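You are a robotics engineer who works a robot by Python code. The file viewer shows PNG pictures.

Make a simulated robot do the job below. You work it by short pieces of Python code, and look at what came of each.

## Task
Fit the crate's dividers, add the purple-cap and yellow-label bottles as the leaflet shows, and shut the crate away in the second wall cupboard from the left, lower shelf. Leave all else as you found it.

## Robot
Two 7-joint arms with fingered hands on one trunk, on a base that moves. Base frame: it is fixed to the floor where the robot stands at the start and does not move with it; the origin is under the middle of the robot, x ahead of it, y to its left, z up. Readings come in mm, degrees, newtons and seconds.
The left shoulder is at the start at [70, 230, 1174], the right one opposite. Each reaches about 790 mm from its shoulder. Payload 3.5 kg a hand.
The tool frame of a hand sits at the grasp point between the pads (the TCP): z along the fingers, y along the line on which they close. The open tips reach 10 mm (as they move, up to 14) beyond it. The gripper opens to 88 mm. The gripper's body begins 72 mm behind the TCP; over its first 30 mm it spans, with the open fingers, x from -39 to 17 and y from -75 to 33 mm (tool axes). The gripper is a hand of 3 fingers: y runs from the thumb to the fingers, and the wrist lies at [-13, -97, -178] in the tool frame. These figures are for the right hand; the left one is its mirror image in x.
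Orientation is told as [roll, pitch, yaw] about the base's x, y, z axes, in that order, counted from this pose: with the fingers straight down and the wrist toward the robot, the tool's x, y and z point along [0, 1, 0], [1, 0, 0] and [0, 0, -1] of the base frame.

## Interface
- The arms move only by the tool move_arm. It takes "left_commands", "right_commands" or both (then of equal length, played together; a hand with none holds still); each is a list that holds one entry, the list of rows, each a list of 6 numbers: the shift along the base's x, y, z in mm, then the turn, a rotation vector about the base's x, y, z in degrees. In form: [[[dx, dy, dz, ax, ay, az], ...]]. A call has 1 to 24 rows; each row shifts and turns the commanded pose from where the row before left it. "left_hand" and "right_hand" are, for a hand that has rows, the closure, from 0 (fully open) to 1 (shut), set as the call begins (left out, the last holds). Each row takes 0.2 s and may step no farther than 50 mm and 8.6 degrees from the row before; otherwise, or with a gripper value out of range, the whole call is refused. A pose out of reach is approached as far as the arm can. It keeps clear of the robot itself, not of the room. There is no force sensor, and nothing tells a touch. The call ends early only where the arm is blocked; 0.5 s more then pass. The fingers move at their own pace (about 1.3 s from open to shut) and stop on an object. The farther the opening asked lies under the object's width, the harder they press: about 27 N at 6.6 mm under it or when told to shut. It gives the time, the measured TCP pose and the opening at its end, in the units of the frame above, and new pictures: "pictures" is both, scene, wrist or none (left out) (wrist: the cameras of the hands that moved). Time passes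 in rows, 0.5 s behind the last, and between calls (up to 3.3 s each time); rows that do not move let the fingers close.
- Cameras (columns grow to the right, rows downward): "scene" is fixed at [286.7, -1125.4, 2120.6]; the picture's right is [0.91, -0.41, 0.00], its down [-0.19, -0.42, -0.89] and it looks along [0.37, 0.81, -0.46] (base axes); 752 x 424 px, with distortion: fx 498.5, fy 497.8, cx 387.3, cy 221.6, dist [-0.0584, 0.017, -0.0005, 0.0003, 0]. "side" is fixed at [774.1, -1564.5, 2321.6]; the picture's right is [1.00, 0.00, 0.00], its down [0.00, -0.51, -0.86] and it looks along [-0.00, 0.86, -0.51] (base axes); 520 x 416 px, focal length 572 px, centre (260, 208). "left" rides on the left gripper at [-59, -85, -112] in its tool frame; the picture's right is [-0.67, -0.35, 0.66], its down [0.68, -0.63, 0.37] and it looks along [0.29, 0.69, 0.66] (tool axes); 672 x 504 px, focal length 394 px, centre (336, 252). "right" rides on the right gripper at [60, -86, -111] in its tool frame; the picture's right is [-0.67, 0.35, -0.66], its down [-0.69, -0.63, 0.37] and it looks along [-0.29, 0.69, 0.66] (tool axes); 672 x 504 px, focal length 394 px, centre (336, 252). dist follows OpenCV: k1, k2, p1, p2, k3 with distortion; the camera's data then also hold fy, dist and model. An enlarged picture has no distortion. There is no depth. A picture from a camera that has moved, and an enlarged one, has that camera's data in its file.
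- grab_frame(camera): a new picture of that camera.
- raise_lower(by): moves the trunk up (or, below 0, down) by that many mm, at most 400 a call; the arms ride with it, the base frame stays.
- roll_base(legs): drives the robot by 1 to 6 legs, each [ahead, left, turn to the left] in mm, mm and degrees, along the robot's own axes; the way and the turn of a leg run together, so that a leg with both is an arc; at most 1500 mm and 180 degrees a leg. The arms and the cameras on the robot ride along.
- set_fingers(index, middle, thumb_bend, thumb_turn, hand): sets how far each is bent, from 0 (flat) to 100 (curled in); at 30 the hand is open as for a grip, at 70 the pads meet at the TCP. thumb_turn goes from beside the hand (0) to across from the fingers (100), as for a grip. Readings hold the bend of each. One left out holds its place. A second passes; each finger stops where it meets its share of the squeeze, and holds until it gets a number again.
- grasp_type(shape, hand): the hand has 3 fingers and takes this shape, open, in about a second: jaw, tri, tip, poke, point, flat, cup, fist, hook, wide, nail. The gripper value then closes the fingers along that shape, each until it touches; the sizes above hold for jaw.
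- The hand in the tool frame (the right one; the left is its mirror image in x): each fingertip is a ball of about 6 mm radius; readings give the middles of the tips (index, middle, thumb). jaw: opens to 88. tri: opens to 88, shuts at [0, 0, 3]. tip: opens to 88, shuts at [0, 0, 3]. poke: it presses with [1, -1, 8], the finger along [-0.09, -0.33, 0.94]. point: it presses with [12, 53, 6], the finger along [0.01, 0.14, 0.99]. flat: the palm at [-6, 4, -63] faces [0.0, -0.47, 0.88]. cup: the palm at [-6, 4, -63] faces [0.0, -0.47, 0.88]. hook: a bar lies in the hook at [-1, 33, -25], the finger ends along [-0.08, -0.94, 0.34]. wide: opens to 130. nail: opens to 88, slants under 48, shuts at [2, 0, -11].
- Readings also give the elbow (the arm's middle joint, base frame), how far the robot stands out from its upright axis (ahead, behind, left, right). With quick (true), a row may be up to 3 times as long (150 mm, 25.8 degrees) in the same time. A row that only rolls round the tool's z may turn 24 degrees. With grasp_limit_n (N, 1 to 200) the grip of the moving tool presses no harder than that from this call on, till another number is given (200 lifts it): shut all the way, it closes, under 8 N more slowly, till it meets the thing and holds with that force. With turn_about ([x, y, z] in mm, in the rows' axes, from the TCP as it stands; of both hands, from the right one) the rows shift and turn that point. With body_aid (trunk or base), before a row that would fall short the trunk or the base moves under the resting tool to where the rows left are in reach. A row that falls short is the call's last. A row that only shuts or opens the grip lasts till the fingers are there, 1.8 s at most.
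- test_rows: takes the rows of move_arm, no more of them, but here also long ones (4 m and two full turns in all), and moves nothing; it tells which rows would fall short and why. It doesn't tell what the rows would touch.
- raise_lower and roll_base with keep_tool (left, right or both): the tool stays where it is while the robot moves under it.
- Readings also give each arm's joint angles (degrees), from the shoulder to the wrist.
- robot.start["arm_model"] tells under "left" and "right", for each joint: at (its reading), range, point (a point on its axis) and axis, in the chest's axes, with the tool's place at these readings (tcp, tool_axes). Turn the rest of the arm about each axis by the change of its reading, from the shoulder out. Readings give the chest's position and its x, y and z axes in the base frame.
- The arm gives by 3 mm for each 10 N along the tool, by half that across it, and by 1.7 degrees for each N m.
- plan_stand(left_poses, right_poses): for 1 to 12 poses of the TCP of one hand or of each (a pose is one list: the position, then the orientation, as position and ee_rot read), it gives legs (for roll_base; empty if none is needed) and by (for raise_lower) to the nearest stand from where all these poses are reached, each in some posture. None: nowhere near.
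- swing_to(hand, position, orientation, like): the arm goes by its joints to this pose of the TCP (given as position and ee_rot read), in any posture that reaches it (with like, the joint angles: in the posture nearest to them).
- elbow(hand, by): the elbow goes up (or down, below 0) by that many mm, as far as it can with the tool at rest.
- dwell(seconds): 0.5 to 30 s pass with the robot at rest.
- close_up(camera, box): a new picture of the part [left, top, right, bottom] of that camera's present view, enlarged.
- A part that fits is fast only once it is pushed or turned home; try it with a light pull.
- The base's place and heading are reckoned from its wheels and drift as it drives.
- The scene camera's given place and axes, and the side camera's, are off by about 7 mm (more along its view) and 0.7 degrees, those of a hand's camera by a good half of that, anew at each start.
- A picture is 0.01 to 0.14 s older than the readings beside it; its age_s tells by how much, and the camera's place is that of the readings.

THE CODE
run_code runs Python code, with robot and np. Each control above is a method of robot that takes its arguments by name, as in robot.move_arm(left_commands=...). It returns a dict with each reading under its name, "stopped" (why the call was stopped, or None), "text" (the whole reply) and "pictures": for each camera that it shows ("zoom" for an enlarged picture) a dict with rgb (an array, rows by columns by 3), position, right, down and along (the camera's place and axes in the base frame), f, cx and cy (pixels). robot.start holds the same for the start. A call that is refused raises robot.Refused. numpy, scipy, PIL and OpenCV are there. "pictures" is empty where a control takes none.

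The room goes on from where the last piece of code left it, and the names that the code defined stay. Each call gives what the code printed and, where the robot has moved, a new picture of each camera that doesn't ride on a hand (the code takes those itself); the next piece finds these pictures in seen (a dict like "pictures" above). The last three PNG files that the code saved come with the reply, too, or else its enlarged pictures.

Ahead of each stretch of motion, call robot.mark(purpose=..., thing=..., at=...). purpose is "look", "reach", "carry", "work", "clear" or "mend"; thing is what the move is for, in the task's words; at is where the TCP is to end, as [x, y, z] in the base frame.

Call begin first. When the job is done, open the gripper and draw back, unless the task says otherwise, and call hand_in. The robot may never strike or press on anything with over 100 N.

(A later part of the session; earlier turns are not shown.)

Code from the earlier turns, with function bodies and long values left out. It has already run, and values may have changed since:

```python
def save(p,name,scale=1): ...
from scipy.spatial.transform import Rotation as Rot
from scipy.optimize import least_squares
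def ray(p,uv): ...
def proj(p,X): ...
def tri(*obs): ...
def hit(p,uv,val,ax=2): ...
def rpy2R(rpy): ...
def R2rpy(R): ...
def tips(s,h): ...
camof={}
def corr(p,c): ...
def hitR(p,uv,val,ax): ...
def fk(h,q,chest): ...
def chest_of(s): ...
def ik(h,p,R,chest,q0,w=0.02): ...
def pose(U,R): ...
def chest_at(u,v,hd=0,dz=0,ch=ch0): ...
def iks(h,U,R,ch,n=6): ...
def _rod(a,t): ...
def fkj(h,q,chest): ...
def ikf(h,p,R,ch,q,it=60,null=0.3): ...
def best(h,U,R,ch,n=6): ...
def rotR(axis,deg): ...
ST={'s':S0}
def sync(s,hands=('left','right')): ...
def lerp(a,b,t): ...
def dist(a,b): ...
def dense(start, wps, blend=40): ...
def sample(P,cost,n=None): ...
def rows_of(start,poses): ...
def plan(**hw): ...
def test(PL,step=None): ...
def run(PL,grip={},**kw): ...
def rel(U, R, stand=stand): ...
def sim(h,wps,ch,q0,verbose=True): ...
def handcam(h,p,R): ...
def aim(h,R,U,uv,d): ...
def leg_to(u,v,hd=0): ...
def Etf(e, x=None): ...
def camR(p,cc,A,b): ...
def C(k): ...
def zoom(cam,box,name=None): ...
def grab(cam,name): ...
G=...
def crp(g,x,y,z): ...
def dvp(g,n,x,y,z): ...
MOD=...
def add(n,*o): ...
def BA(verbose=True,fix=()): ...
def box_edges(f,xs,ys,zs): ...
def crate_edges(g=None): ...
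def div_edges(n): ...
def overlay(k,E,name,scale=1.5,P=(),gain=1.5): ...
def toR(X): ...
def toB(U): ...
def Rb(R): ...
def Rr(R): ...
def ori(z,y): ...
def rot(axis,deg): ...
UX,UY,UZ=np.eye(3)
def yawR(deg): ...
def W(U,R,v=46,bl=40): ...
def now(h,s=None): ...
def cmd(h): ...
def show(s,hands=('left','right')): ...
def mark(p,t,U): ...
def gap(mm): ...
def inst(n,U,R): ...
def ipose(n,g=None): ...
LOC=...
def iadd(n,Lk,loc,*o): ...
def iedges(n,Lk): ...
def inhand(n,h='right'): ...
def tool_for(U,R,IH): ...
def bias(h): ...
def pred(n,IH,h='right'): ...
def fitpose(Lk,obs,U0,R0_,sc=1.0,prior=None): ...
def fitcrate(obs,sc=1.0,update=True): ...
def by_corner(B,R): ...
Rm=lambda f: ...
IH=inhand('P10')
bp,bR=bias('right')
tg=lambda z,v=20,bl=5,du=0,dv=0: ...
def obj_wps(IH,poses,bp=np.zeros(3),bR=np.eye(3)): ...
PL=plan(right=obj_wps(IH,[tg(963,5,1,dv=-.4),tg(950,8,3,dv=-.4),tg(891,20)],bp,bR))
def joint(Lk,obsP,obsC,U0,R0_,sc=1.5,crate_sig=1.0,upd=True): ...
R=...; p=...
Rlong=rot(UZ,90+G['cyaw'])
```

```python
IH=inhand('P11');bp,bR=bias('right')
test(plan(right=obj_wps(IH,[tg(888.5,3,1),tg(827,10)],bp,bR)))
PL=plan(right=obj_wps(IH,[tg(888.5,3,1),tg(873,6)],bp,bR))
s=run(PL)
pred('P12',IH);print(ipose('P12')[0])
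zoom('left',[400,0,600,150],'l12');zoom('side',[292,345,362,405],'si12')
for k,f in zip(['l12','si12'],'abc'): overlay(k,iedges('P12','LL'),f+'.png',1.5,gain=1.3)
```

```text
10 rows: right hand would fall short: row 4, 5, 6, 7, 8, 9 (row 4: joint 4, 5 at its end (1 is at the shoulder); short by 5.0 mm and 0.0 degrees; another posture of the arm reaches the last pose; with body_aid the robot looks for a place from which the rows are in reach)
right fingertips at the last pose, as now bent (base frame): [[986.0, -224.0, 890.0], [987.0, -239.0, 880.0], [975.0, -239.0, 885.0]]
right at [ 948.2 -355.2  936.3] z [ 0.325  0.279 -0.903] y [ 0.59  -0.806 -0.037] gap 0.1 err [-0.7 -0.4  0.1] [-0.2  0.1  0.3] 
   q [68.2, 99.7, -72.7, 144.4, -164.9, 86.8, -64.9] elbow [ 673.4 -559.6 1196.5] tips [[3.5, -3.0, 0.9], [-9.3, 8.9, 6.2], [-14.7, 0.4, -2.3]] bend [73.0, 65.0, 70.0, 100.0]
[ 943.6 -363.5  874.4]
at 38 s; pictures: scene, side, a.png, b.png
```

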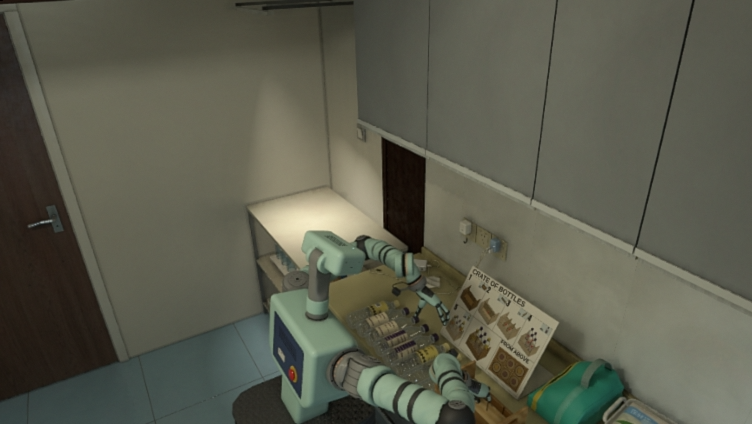

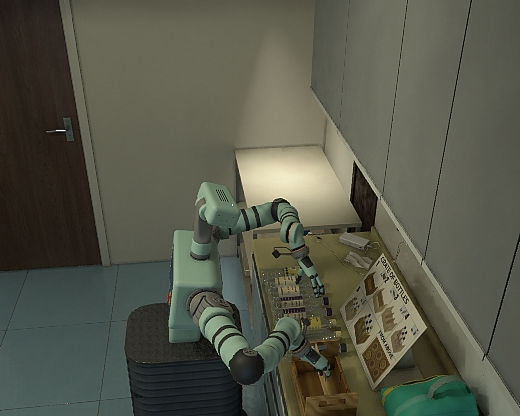

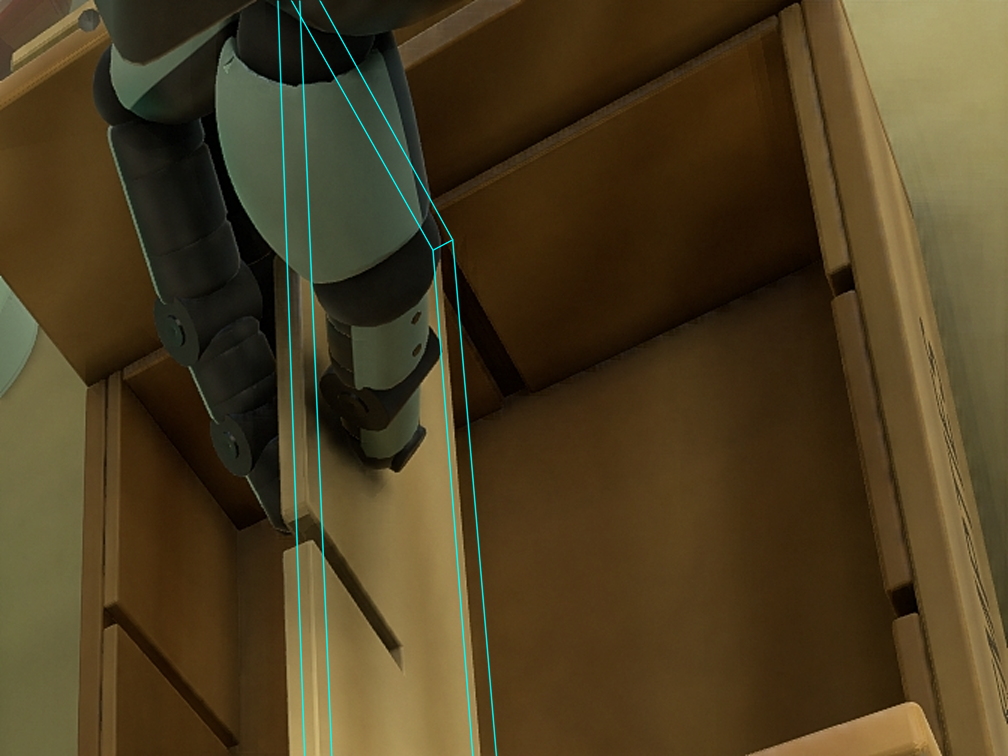

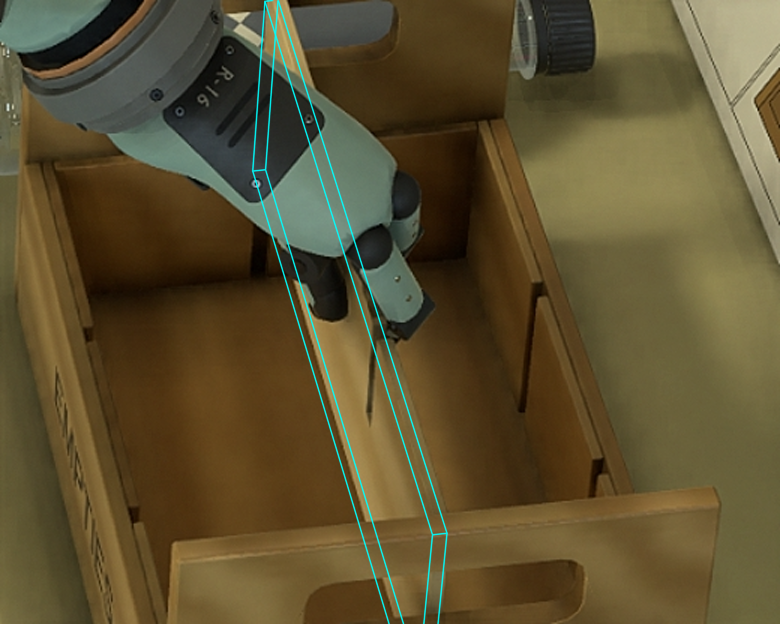

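```python
c,Rc=cmd('right');piv=c+Rc@np.array([-11,4,2.])
def turned(dz,ax,ang):
    Q=rot(ax,ang);return piv+[0,0,dz]+Q@(c-piv),Q@Rc
for ax,ang in [(UX,0),(UX,-8),(UX,8),(UY,5),(UY,-5)]:
    U,R=turned(-47,ax,ang);print(ax,ang,R[:,2],end=' ');test(plan(right=[W(U,R,10)]))
    print(ikf('right',toB(U),Rb(R),chest_of(ST['s']),ST['s']['right_joint angles'],null=1)[:2])
```

```text
[1. 0. 0.] 0 [ 0.3  0.3 -0.9] 6 rows: right hand would fall short: row 1, 2, 3, 4, 5 (row 1: joint 4, 5 at its end (1 is at the shoulder); short by 6.0 mm and 1.0 degrees; another posture of the arm reaches the last pose; with body_aid the robot looks for a place from which the rows are in reach)
right fingertips at the last pose, as now bent (base frame): [[986.0, -224.0, 889.0], [987.0, -239.0, 879.0], [975.0, -239.0, 883.0]]
(array([  64.5,   93.8,  -78.4,  141.3, -163. ,   86.3,  -59.7]), np.float64(71.57140702329136))
[1. 0. 0.] -8 [ 0.3  0.2 -0.9] 7 rows: right hand would fall short: row 1, 2, 3, 4, 5, 6 (row 1: joint 4, 5 at its end (1 is at the shoulder); short by 6.0 mm and 1.0 degrees; another posture of the arm reaches the last pose; with body_aid the robot looks for a place from which the rows are in reach)
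right fingertips at the last pose, as now bent (base frame): [[986.0, -223.0, 887.0], [987.0, -239.0, 879.0], [975.0, -239.0, 883.0]]
(array([ 100.1,   86.2, -118.9,  142.2, -163. ,   93.4,  -52.5]), np.float64(107.76270460860235))
[1. 0. 0.] 8 [ 0.3  0.4 -0.9] 6 rows: right hand would fall short: row 1, 5 (row 1: joint 4, 5 at its end (1 is at the shoulder); short by 6.0 mm and 1.0 degrees; another posture of the arm reaches the last pose; with body_aid the robot looks for a place from which the rows are in reach)
right fingertips at the last pose, as now bent (base frame): [[986.0, -225.0, 891.0], [986.0, -238.0, 878.0], [975.0, -239.0, 883.0]]
(array([  35.3,   94.6,  -46.5,  138.7, -163. ,   76.4,  -61.3]), np.float64(20.076463437237805))
[0. 1. 0.] 5 [ 0.2  0.3 -0.9] 6 rows: right hand would fall short: row 1, 6 (row 1: joint 4, 5 at its end (1 is at the shoulder); short by 6.0 mm and 0.0 degrees; another posture of the arm reaches the last pose; with body_aid the robot looks for a place from which the rows are in reach)
right fingertips at the last pose, as now bent (base frame): [[986.0, -224.0, 888.0], [986.0, -239.0, 878.0], [975.0, -239.0, 884.0]]
(array([  68. ,   93.1,  -79.5,  138.5, -163. ,   85.5,  -64.2]), np.float64(21.035647254204854))
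[0. 1. 0.] -5 [ 0.4  0.3 -0.9] 6 rows: right hand would fall short: row 1, 2, 3, 4, 5, 6 (row 1: joint 4, 5 at its end (1 is at the shoulder); short by 6.0 mm and 1.0 degrees; another posture of the arm reaches the last pose; with body_aid the robot looks for a place from which the rows are in reach)
right fingertips at the last pose, as now bent (base frame): [[985.0, -224.0, 890.0], [987.0, -239.0, 879.0], [975.0, -239.0, 883.0]]
(array([  64.4,   94.2,  -81. ,  143. , -163. ,   88.3,  -54.7]), np.float64(121.21739442187574))
at 38 s; pictures: scene, side
```

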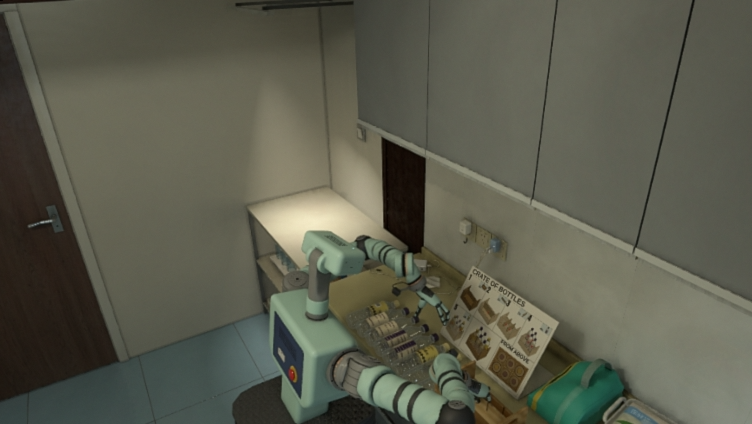

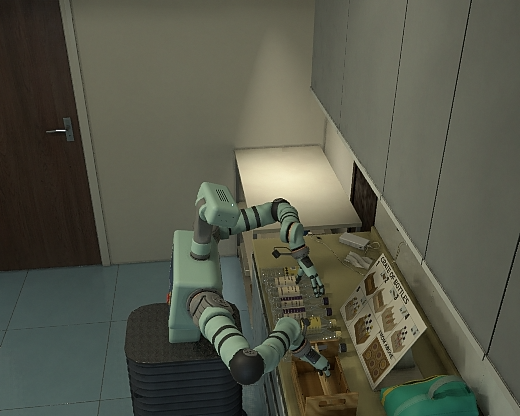

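```python
def turned2(dz,ax,ay):
    Q=rot(UX,ax)@rot(UY,ay);return piv+[0,0,dz]+Q@(c-piv),Q@Rc
for a1,a2 in [((-3,4,2),(-47,12,4)),((-6,5,0),(-47,14,0)),((-4,2,3),(-47,8,7))]:
    PL=plan(right=[W(*turned2(*a1),16,3),W(*turned2(*a2),12)]);print(a1,a2,end=' ');test(PL)
print(robot.test_rows(right_commands=[[[0]*6]])['text'])
```

```text
(-3, 4, 2) (-47, 12, 4) 7 rows: every row is in reach
right fingertips at the last pose, as now bent (base frame): [[986.0, -225.0, 891.0], [986.0, -238.0, 878.0], [975.0, -239.0, 884.0]]
(-6, 5, 0) (-47, 14, 0) 7 rows: every row is in reach
right fingertips at the last pose, as now bent (base frame): [[986.0, -226.0, 892.0], [986.0, -238.0, 878.0], [975.0, -240.0, 883.0]]
(-4, 2, 3) (-47, 8, 7) 6 rows: every row is in reach
right fingertips at the last pose, as now bent (base frame): [[986.0, -225.0, 890.0], [986.0, -238.0, 878.0], [975.0, -240.0, 884.0]]
every row is in reach
right fingertips at the last pose, as now bent (base frame): [[986.0, -224.0, 936.0], [987.0, -239.0, 926.0], [975.0, -239.0, 930.0]]
at 38 s; pictures: scene, side
```

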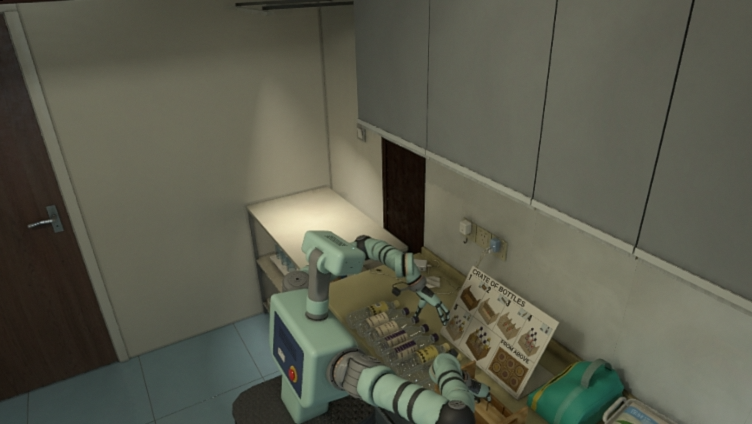

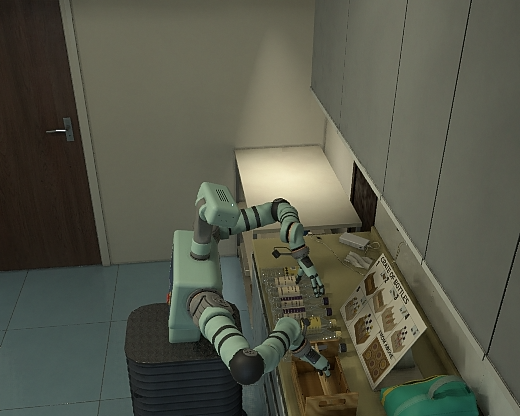

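```python
PL=plan(right=[W(*turned2(-3,4,2),16,3),W(*turned2(-49,12,4),11)])
s=run(PL)
inst('P13',[G['cu'],G['cv'],G['z0']+G['hf']],Rlong)
zoom('left',[400,0,600,150],'l13');zoom('side',[292,345,362,405],'si13');grab('right','R13')
for k,f in zip(['l13','si13','R13'],'abc'): overlay(k,iedges('P13','LL')+crate_edges(),f+'.png',1.5,gain=1.3)
```

```text
right at [ 948.4 -355.7  888.5] z [ 0.271  0.463 -0.844] y [ 0.586 -0.775 -0.237] gap 0.1 err [-0.9  0.6  0.1] [-0.3 -0.6  0.1] 
   q [60.0, 100.1, -73.8, 137.7, -157.5, 64.7, -55.1] elbow [ 664.3 -557.6 1186.2] tips [[4.5, -3.8, -0.2], [-8.4, 9.6, 6.2], [-14.7, 0.4, -2.3]] bend [73.0, 64.0, 70.0, 100.0]
at 40 s; pictures: scene, side, a.png, b.png, c.png
```

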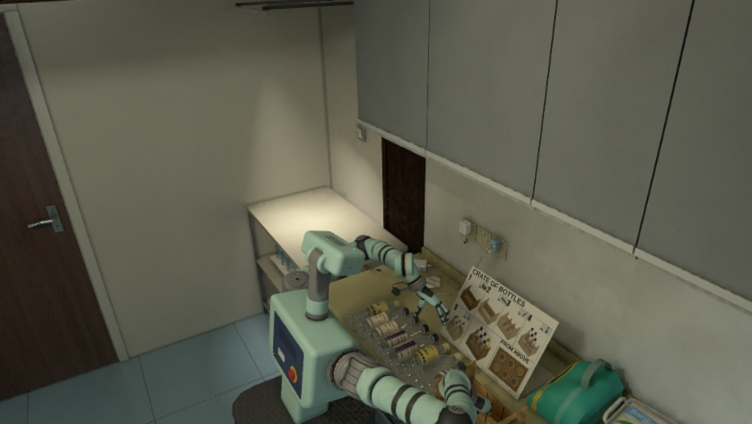

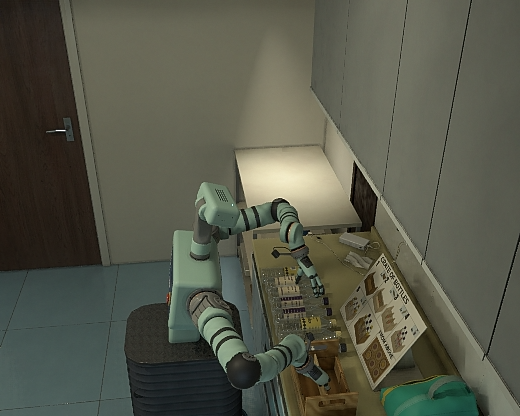

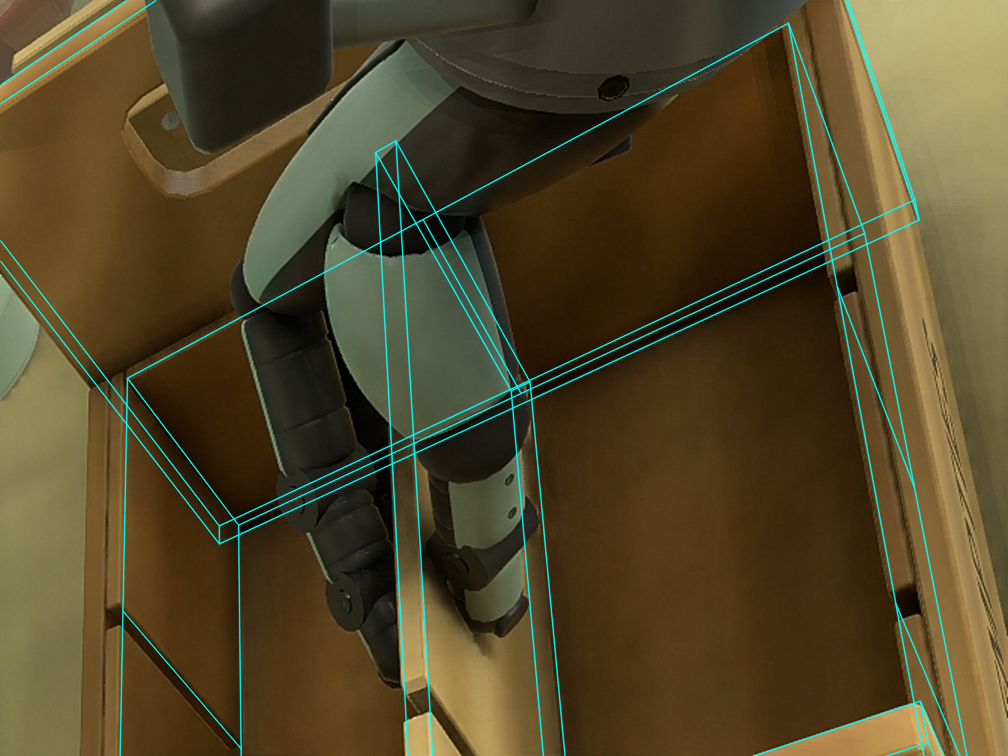

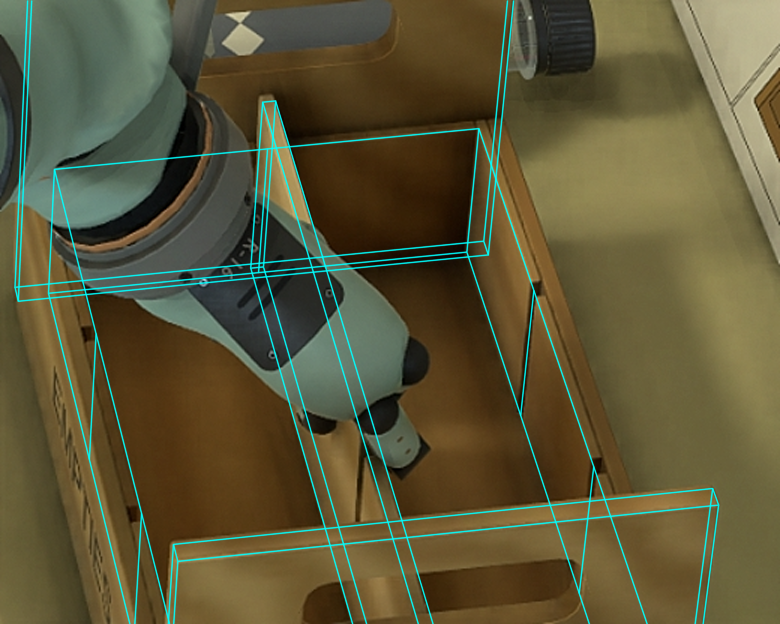

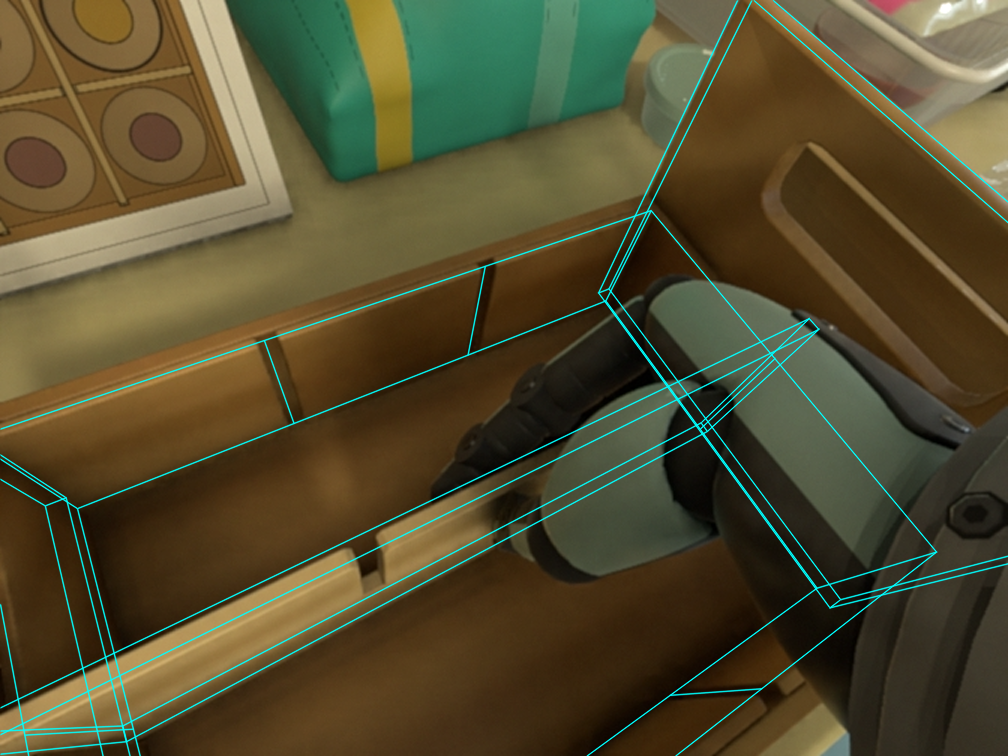

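```python
c,Rc=cmd('right')
RB=yawR(-90+G['Byaw'])
uB=G['Bu']-27
mark('clear','long divider',c+[-4,0,110])
s=run({'right':[W(c+[-2,0,0],Rc)[:2],W(c+[-4,0,0],Rc)[:2],W(c+[-4,0,0],Rc)[:2]]},{'right':gap(52)})
PL=plan(right=[W(c+[-4,0,50],Rc,30,15),W([945,-400,1010],lerp((c,Rc),(c,RB),0.35)[1],44,40),W([uB,G['Bv']+10,1010],RB,44,45),W([uB,G['Bv'],935],RB,28)])
if test(PL):
    n=4
    s=run({'right':PL['right'][:n]})
    mark('reach','short divider',[uB,G['Bv'],891])
    s=run({'right':PL['right'][n:]},{'right':gap(24)},grasp_limit_n=7)
    grab('right','R14');overlay('R14',div_edges('A')+div_edges('B'),'a.png',1.5,gain=1.2)
    zoom('left',[390,0,630,180],'l14');overlay('l14',iedges('P13','LL')+crate_edges(),'b.png',1.5,gain=1.3)
    zoom('side',[285,340,370,416],'si14');overlay('si14',iedges('P13','LL')+crate_edges(),'c.png',1.5,gain=1.3)
```

```text
right at [ 944.3 -357.6  887.3] z [ 0.27   0.463 -0.844] y [ 0.584 -0.776 -0.239] gap 18.9 err [-1.1 -1.3 -1.1] [-0.3 -0.4  0.1] 
   q [59.5, 100.7, -73.9, 138.5, -158.1, 64.5, -54.3] elbow [ 662.2 -562.6 1187.2] tips [[6.2, 14.1, 1.5], [-7.6, 20.4, 4.5], [-8.5, -12.7, 0.9]] bend [64.0, 56.0, 62.0, 100.0]
11 rows: every row is in reach
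right fingertips at the last pose, as now bent (base frame): [[1009.0, -477.0, 931.0], [995.0, -482.0, 931.0], [993.0, -427.0, 932.0]]
right at [ 944.8 -397.2  996.3] z [ 0.217  0.309 -0.926] y [ 0.404 -0.892 -0.203] gap 51.3 err [ 0.1  1.7 -1.7] [-0.2  0.  -0.1] 
   q [73.9, 106.3, -65.3, 135.1, -136.6, 90.0, -78.3] elbow [ 640.3 -557.  1234. ] tips [[5.0, 31.7, 2.5], [-8.8, 32.2, 2.9], [-0.2, -33.6, 1.0]] bend [47.0, 46.0, 47.0, 100.0]
right at [ 933.1 -579.6  934.7] z [ 0.002 -0.005 -1.   ] y [ 0.012 -1.     0.005] gap 25.3 err [-2.2 -1.6 -0.3] [-0.3 -0.1  0.3] 
   q [65.0, 100.8, -73.0, 108.9, -149.3, 104.0, -92.3] elbow [ 656.9 -558.3 1209.8] tips [[4.8, 18.0, 4.6], [-8.9, 18.7, 2.9], [-0.4, -18.2, 2.2]] bend [60.0, 60.0, 58.0, 100.0]
at 44 s; pictures: scene, side, a.png, b.png, c.png
```

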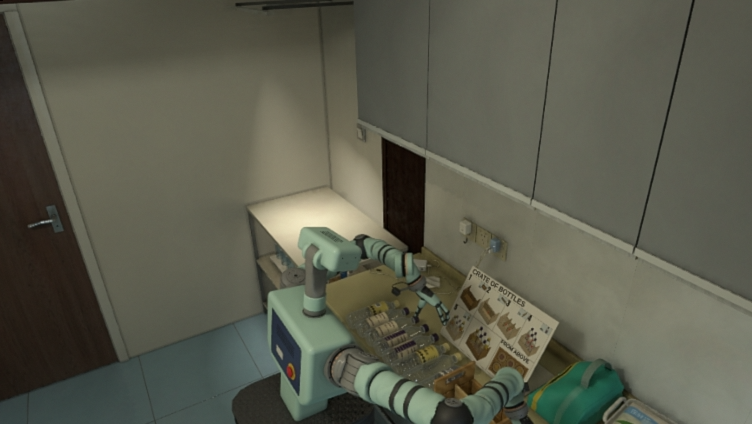

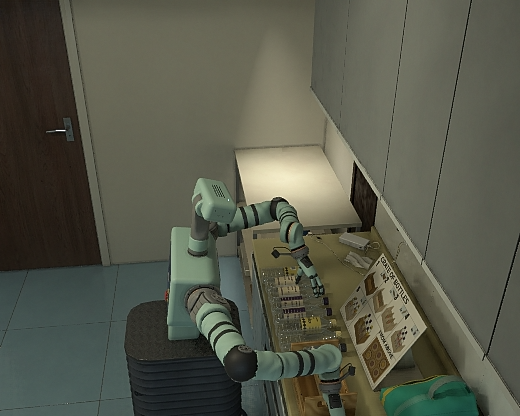

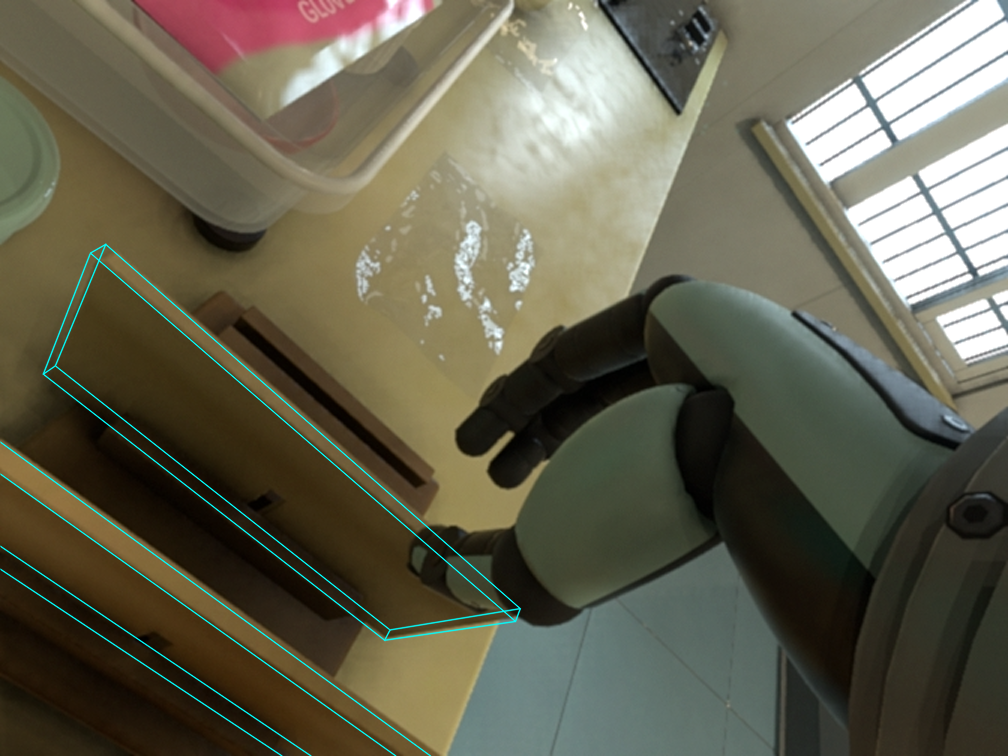

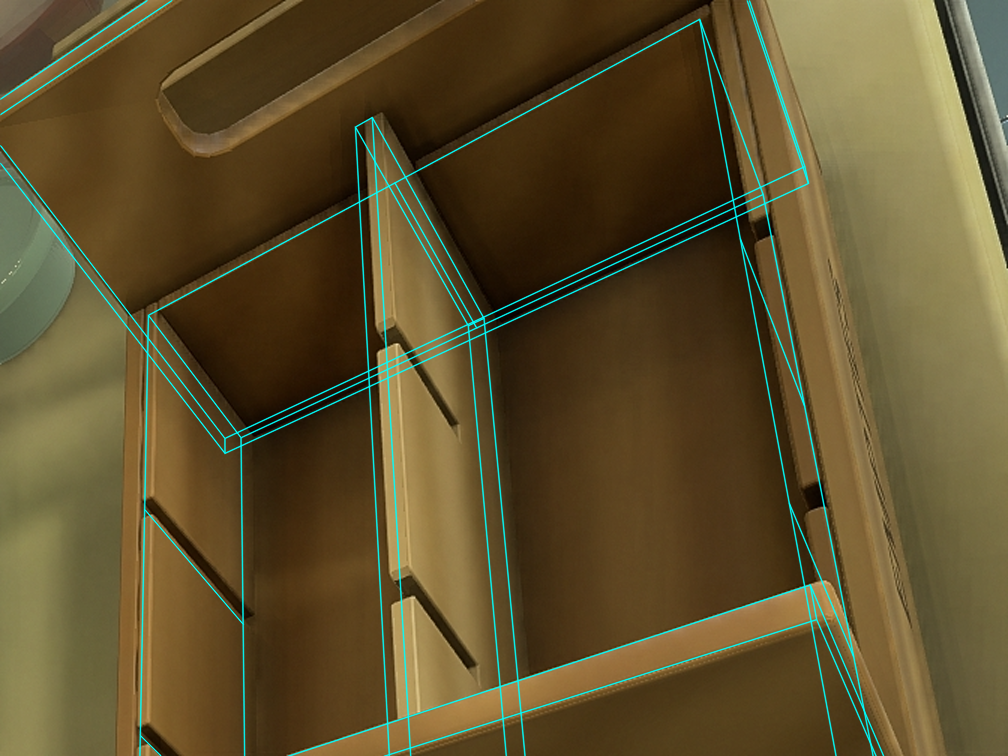

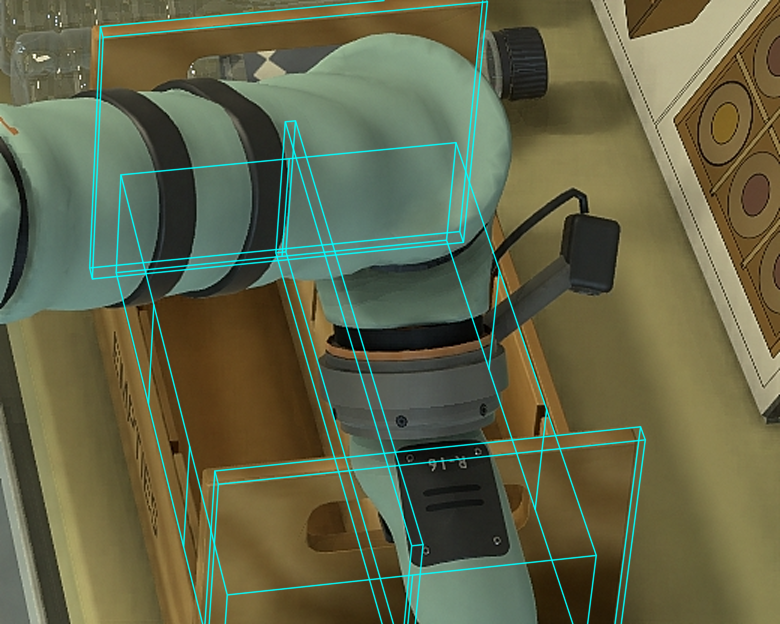

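```python
PL=plan(right=[W([uB+1,G['Bv']+0.3,890],RB,22)])
s=run(PL)
s=robot.move_arm(right_commands=[[[0]*6]],right_hand=1.0,grasp_limit_n=7);ST['s']=s;show(s,['right']);print(s['t'])
grab('right','R15');overlay('R15',div_edges('B'),'a.png',1.5,gain=1.2)
```

```text
right at [ 935.9 -577.6  888.2] z [ 0.002 -0.005 -1.   ] y [ 0.012 -1.     0.005] gap 25.4 err [-0.4  0.  -1.8] [-0.3 -0.1  0.3] 
   q [60.7, 96.6, -74.4, 106.8, -151.0, 99.3, -86.3] elbow [ 671.9 -558.8 1192.9] tips [[4.8, 18.0, 4.6], [-8.9, 18.7, 2.9], [-0.4, -18.2, 2.2]] bend [60.0, 60.0, 58.0, 100.0]
right at [ 935.4 -577.8  888.1] z [ 0.002 -0.005 -1.   ] y [ 0.012 -1.     0.005] gap 3.3 err [-0.9 -0.1 -1.9] [-0.3 -0.1  0.3] 
   q [60.6, 96.7, -74.4, 106.9, -151.0, 99.3, -86.2] elbow [ 671.9 -558.8 1192.9] tips [[4.9, 5.0, 3.2], [-8.9, 5.7, 2.7], [0.4, -9.4, 1.9]] bend [71.0, 70.0, 67.0, 100.0]
47.2
at 47 s; pictures: scene, side, a.png
```

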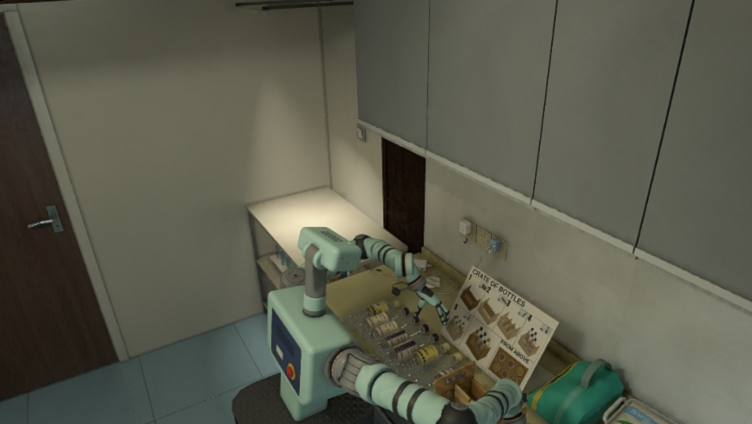

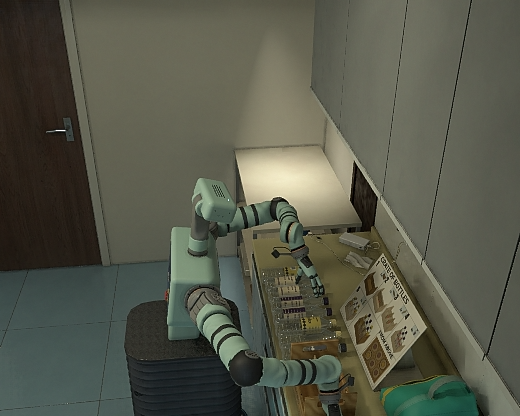

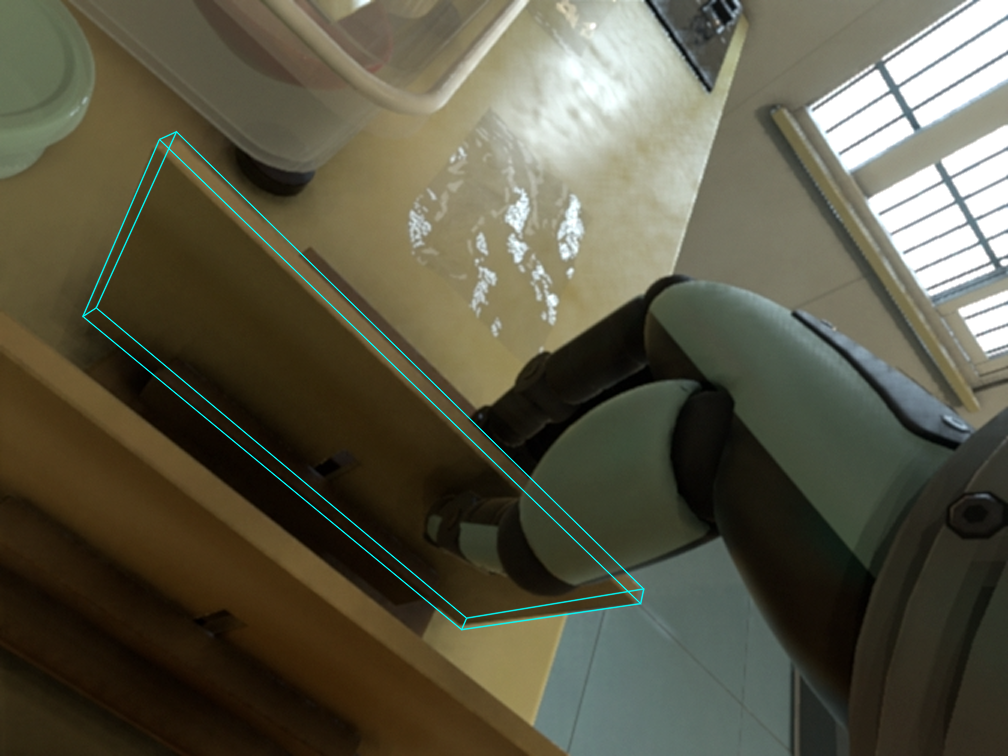

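```python
fitcrate([('l14','gB1t',(152,503)),('l14','gB1b',(253,615)),('l14','gB2t',(147,728)),('l14','gF1t',(752,230)),('l14','gF2t',(808,499)),('l14','tBR',(158,314)),('l14','fBR',(252,433)),('l14','LtfI',(828,580)),('si14','RtbI',(640,427)),('si14','RtfI',(204,470))],sc=1.5)
inst('Q0',[G['Bu'],G['Bv']+0.3,G['zd']],rot(UZ,G['Byaw']));IH=inhand('Q0');print(IH[0])
def tgS(side,z,v=20,bl=5,du=0,dv=0,R=None): return (crp(G,du,side*G['vg']+dv,z-G['z0']),rot(UZ,G['cyaw']) if R is None else R,v,bl)
c,Rc=cmd('right')
PL=plan(right=[W(c+[0,0,35],Rc,16,8),W(c+[0,5,150],Rc,42,40)]+obj_wps(IH,[tgS(-1,984,42,35),tgS(-1,912,24)]))
if test(PL):
    mark('carry','short divider',tool_for(*tgS(-1,829)[:2],IH)[0])
    s=run(PL)
    pred('Q1',IH);print(ipose('Q1')[0])
    grab('right','R16');zoom('left',[380,0,630,188],'l16');zoom('side',[290,350,365,412],'si16')
    for k,f in zip(['R16','l16','si16'],'abc'): overlay(k,iedges('Q1','SL'),f+'.png',1.5,gain=1.3)
```

```text
crate [ 942.13 -362.91   -0.12] res [ 0.6  0.2 -0.3  1.4  0.7  0.8  0.9  0.7 -1.3 -0.3 -0.  -1.7 -0.6 -0.2 -0.  -0.2 -2.4  0.6  0.9  0.6]
[26.8 -0.1 54.5]
13 rows: every row is in reach
right fingertips at the last pose, as now bent (base frame): [[963.0, -282.0, 963.0], [949.0, -284.0, 963.0], [956.0, -268.0, 963.0]]
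right at [ 915.2 -398.5  965.2] z [ 0.   -0.01 -1.  ] y [ 0.003 -1.     0.01 ] gap 2.6 err [-0.   1.  -1.2] [-0.3  0.1 -0. ] 
   q [90.0, 84.7, -88.8, 127.7, -154.9, 133.8, -78.2] elbow [ 739.1 -520.6 1229.3] tips [[4.9, 5.0, 3.2], [-7.8, 3.7, 2.6], [0.4, -9.4, 1.9]] bend [70.0, 71.0, 67.0, 100.0]
[ 941.9 -398.9  910.7]
at 50 s; pictures: scene, side, a.png, b.png, c.png
```

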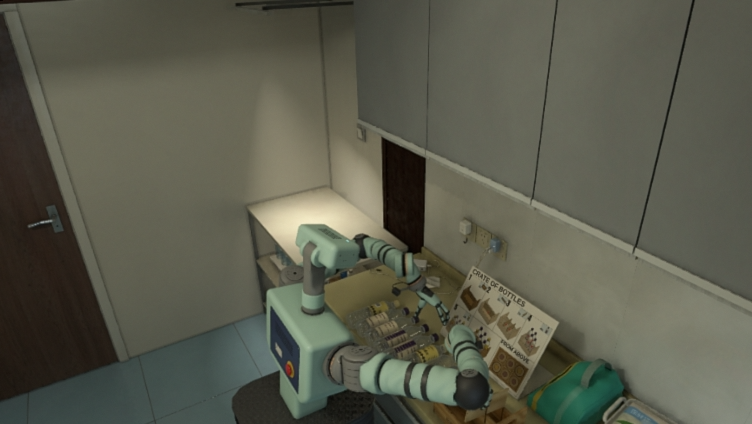

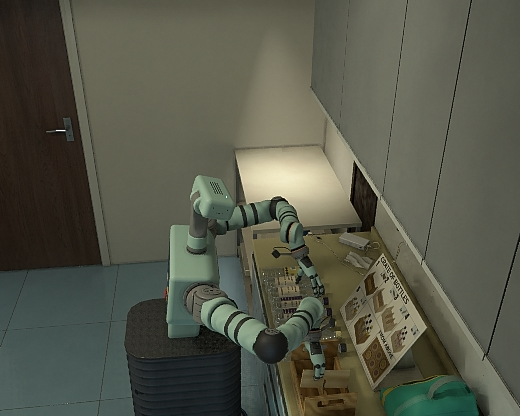

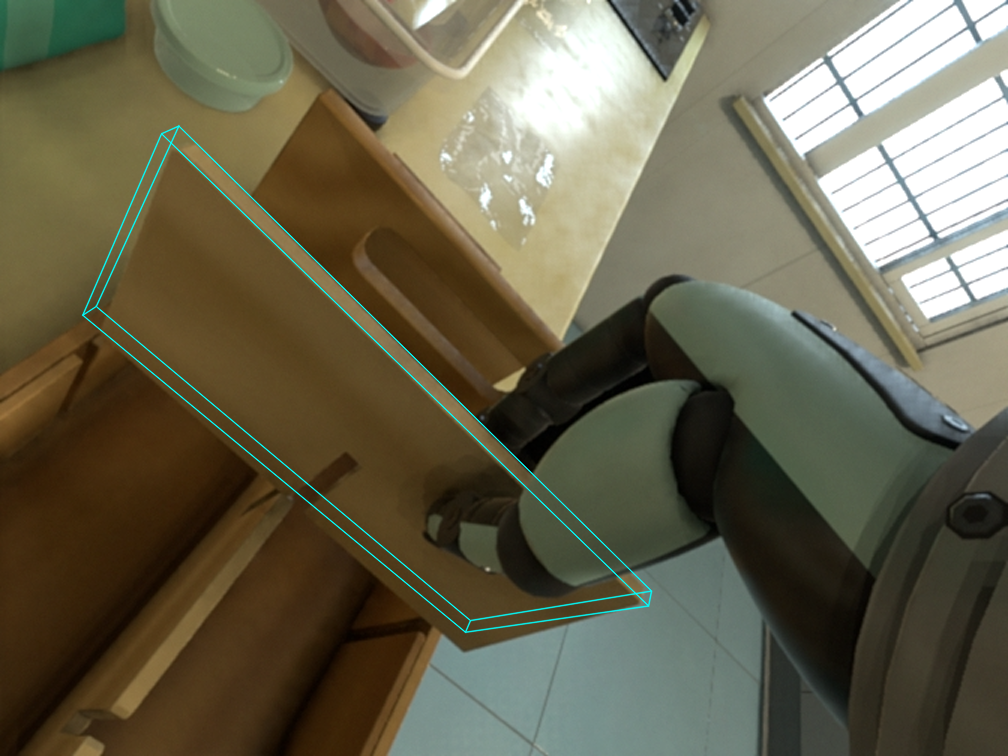

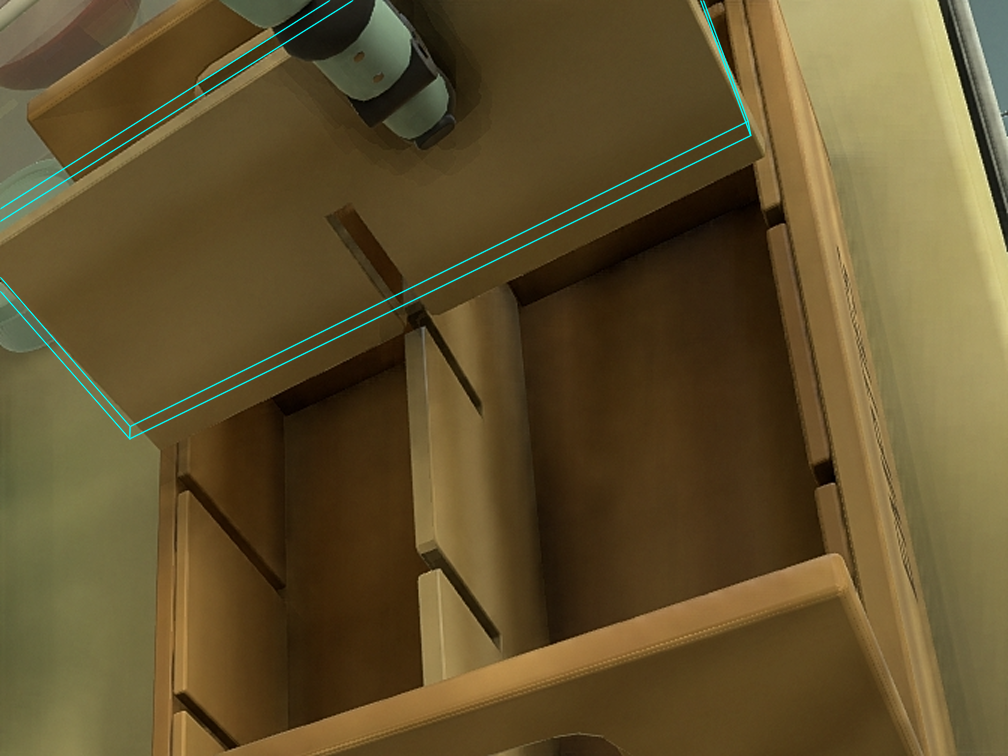

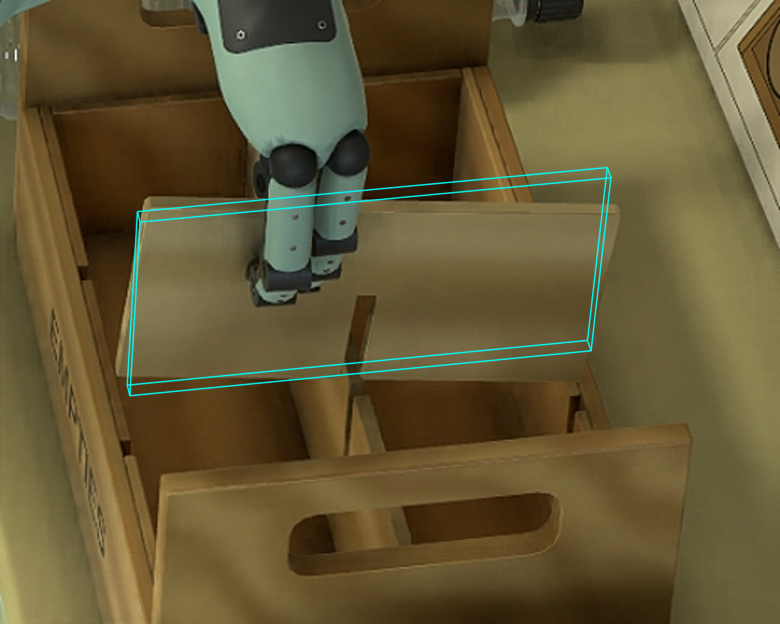

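```python
zoom('right',[20,70,260,250],'r16a');zoom('right',[130,280,450,504],'r16b')
overlay('r16a',[],'a.png',1.5,gain=1.6);overlay('r16b',[],'b.png',1.5,gain=1.6);overlay('l16',[],'c.png',1.5,gain=1.9)
```

```text
at 50 s; pictures: a.png, b.png, c.png
```

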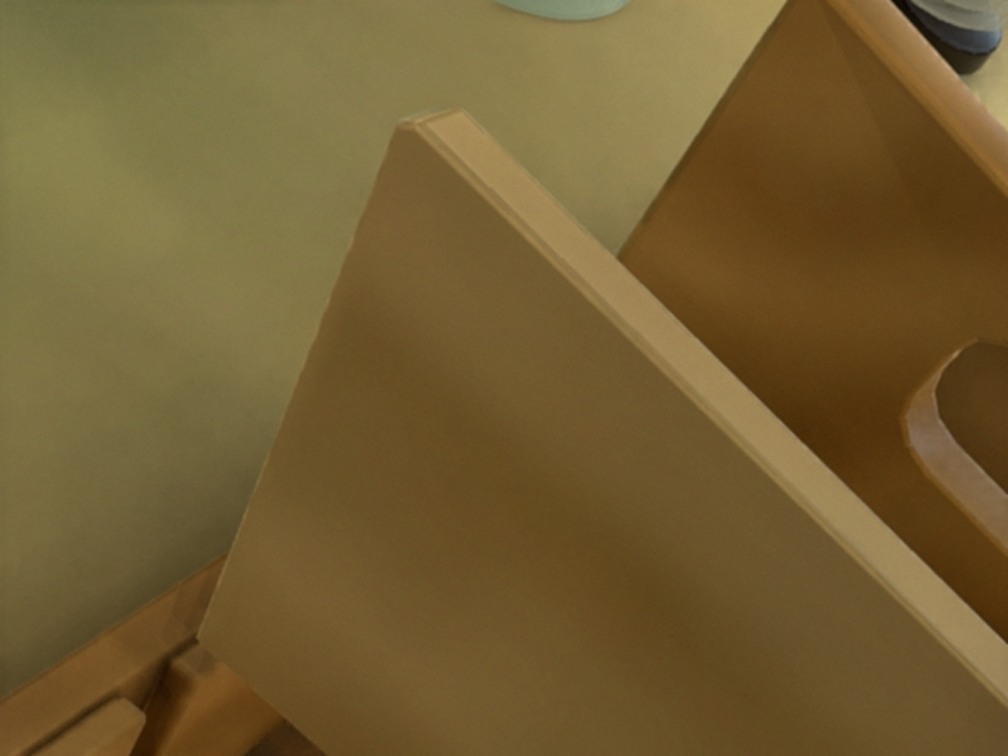

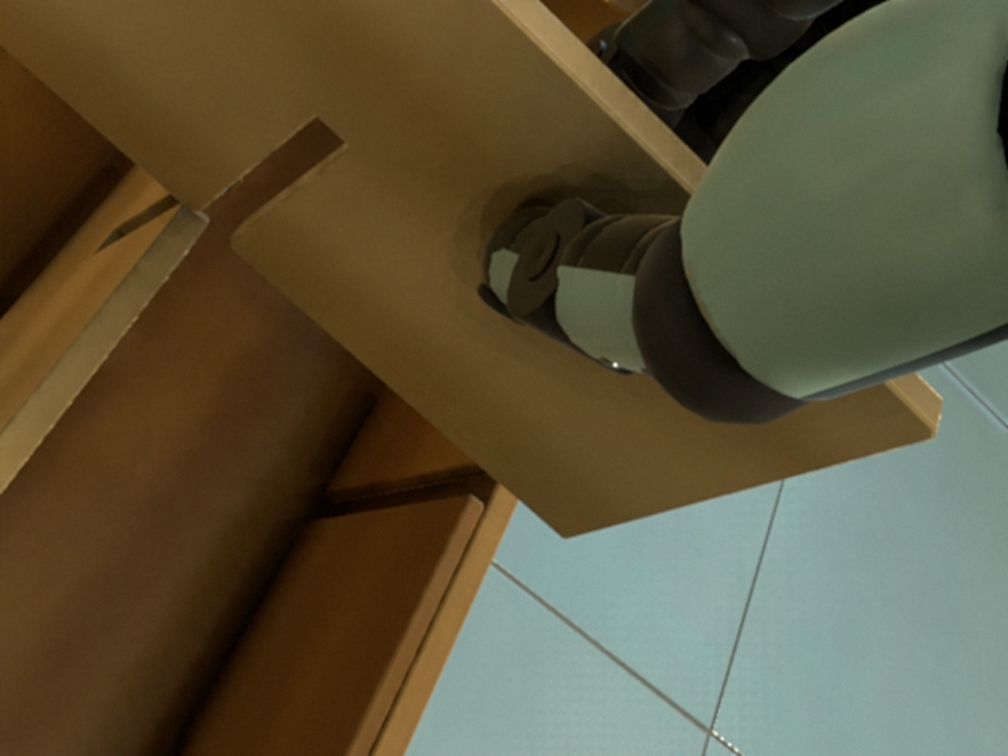

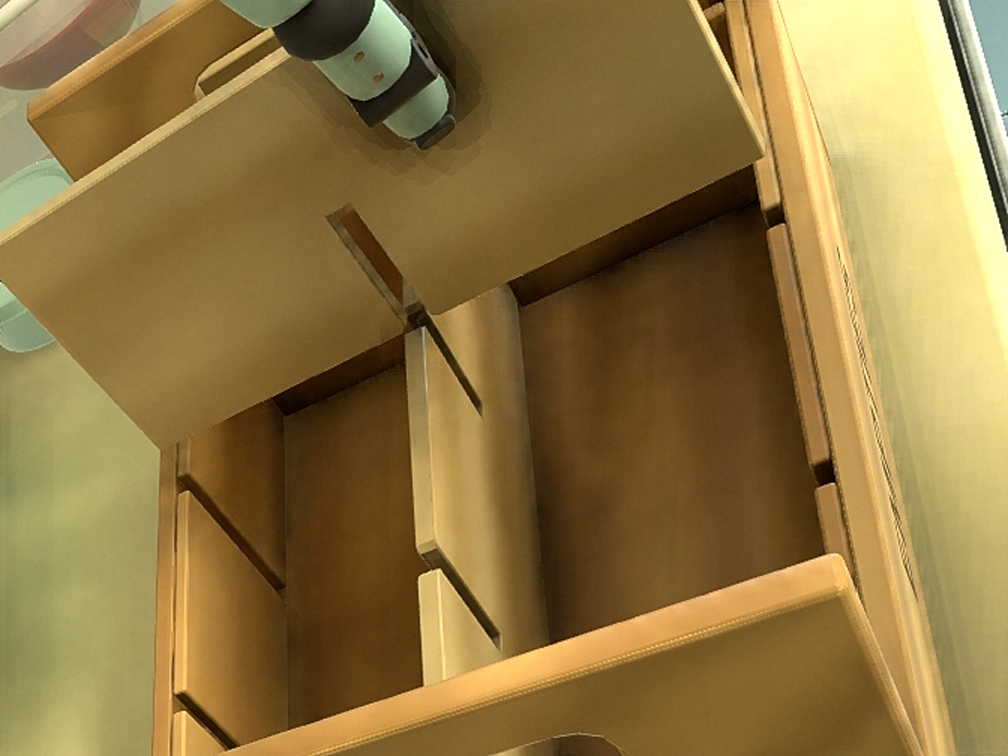

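```python
MOD['gF1b']=lambda g:crp(g,-g['ai'],-g['vg'],g['hf']);MOD['gF2b']=lambda g:crp(g,-g['ai'],g['vg'],g['hf'])
LOC['slf']=lambda g,L:(0,-g['t'],g['sd'])
p,R=joint('SL',[('r16a','t+',(402,122)),('r16a','t+f',(460,106)),('r16a','b+',(196,638)),('r16b','t-',(936,436)),('r16b','t-f',(943,401)),('r16b','b-',(565,539)),('r16b','sl',(331,130)),('r16b','sb-',(229,244)),
('l16','b+',(160,451)),('l16','b-',(765,158)),('l16','sl',(338,211)),('l16','sb-',(434,317)),('si16','t+f',(619,212)),('si16','t-f',(142,209)),('si16','b-f',(116,376)),('si16','b+f',(578,383)),('si16','slf',(366,296))],
[('r16a','gB1t',(168,693)),('r16b','gF1b',(319,508)),('R16','RtbI',(320,97)),('l16','gB1t',(190,484)),('l16','gB1b',(285,590)),('l16','gB2t',(186,706)),('l16','gF1t',(767,221)),('l16','gF2t',(814,477)),('l16','fBR',(284,416)),('l16','LtfI',(838,553)),('l16','RtbI',(26,119)),('si16','RtfI',(161,475)),('si16','RtbI',(686,424))],*ipose('Q1'))
inst('Q1',p,R)
def rep(n,side):
    p,R=ipose(n);print(p,np.degrees(Rot.from_matrix(R@rot(UZ,G['cyaw']).T).as_rotvec()))
    for s_ in(1,0,-1): print(s_,p+R@[s_*G['SL'],0,0]-crp(G,s_*G['SL'],side*G['vg'],G['Hs']))
rep('Q1',-1)
# long divider slot position along the crate
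for uv in [(429,565),(442,563)]: print(hit(C('l16'),np.array(uv)/1.5,G['z0']+G['hf']+G['H'])-crp(G,0,G['vg'],G['hf']+G['H']))
print(hit(C('l16'),np.array((186,706))/1.5,G['z0']+G['Hs'])-MOD['gB2t'](G))
```

```text
big [('r16a', 't+f', [-2.5, -0.2]), ('si16', 't+f', [-0.0, 2.7]), ('si16', 't-f', [1.4, 1.2]), ('r16a', 'gB1t', [0.4, 2.1]), ('l16', 'gB1b', [-0.3, 2.0])]
crate [ 941.29 -362.47   -0.21] cams ['left', 'right'] [ 0.1  -0.01 -0.44  0.11 -0.05  0.08 -0.18  1.03 -2.89  0.06  0.12  0.06]
[ 938.7 -396.1  906.4] [ 3.2  4.2 -4.1]
1 [-2.8 -2.2 15.3]
0 [-2.4  3.1 20.9]
-1 [-2.   8.3 26.5]
[-0.1  3.1  0. ]
[-2.9  3.9  0. ]
[-0.2  2.4  0. ]
at 50 s; pictures: none, as the robot has not moved
```

```python
IH=inhand('Q1');bp,bR=bias('right')
PL=plan(right=obj_wps(IH,[tgS(-1,908,12,1),tgS(-1,889.5,7)],bp,bR))
test(PL);s=run(PL)
pred('Q2',IH);print(ipose('Q2')[0])
zoom('right',[20,70,300,280],'r17a');zoom('right',[130,280,450,504],'r17b');zoom('left',[400,0,630,172],'l17');zoom('side',[290,358,360,414],'si17')
for k,f in zip(['r17a','l17','si17'],'abc'): overlay(k,[],f+'.png',1.5,gain=1.6)
```

```text
7 rows: every row is in reach
right fingertips at the last pose, as now bent (base frame): [[962.0, -283.0, 945.0], [948.0, -285.0, 943.0], [954.0, -271.0, 944.0]]
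right at [ 913.5 -402.1  946.4] z [ 0.076 -0.061 -0.995] y [ 0.075 -0.995  0.066] gap 2.6 err [-0.  -0.9 -1.4] [-0.2  0.1  0.1] 
   q [93.5, 84.7, -97.5, 132.3, -159.3, 128.2, -70.8] elbow [ 742.6 -521.1 1229.7] tips [[4.9, 5.0, 3.2], [-7.8, 3.7, 2.6], [0.4, -9.4, 1.9]] bend [70.0, 71.0, 67.0, 100.0]
[ 941.2 -400.9  889.4]
at 52 s; pictures: scene, side, a.png, b.png, c.png
```

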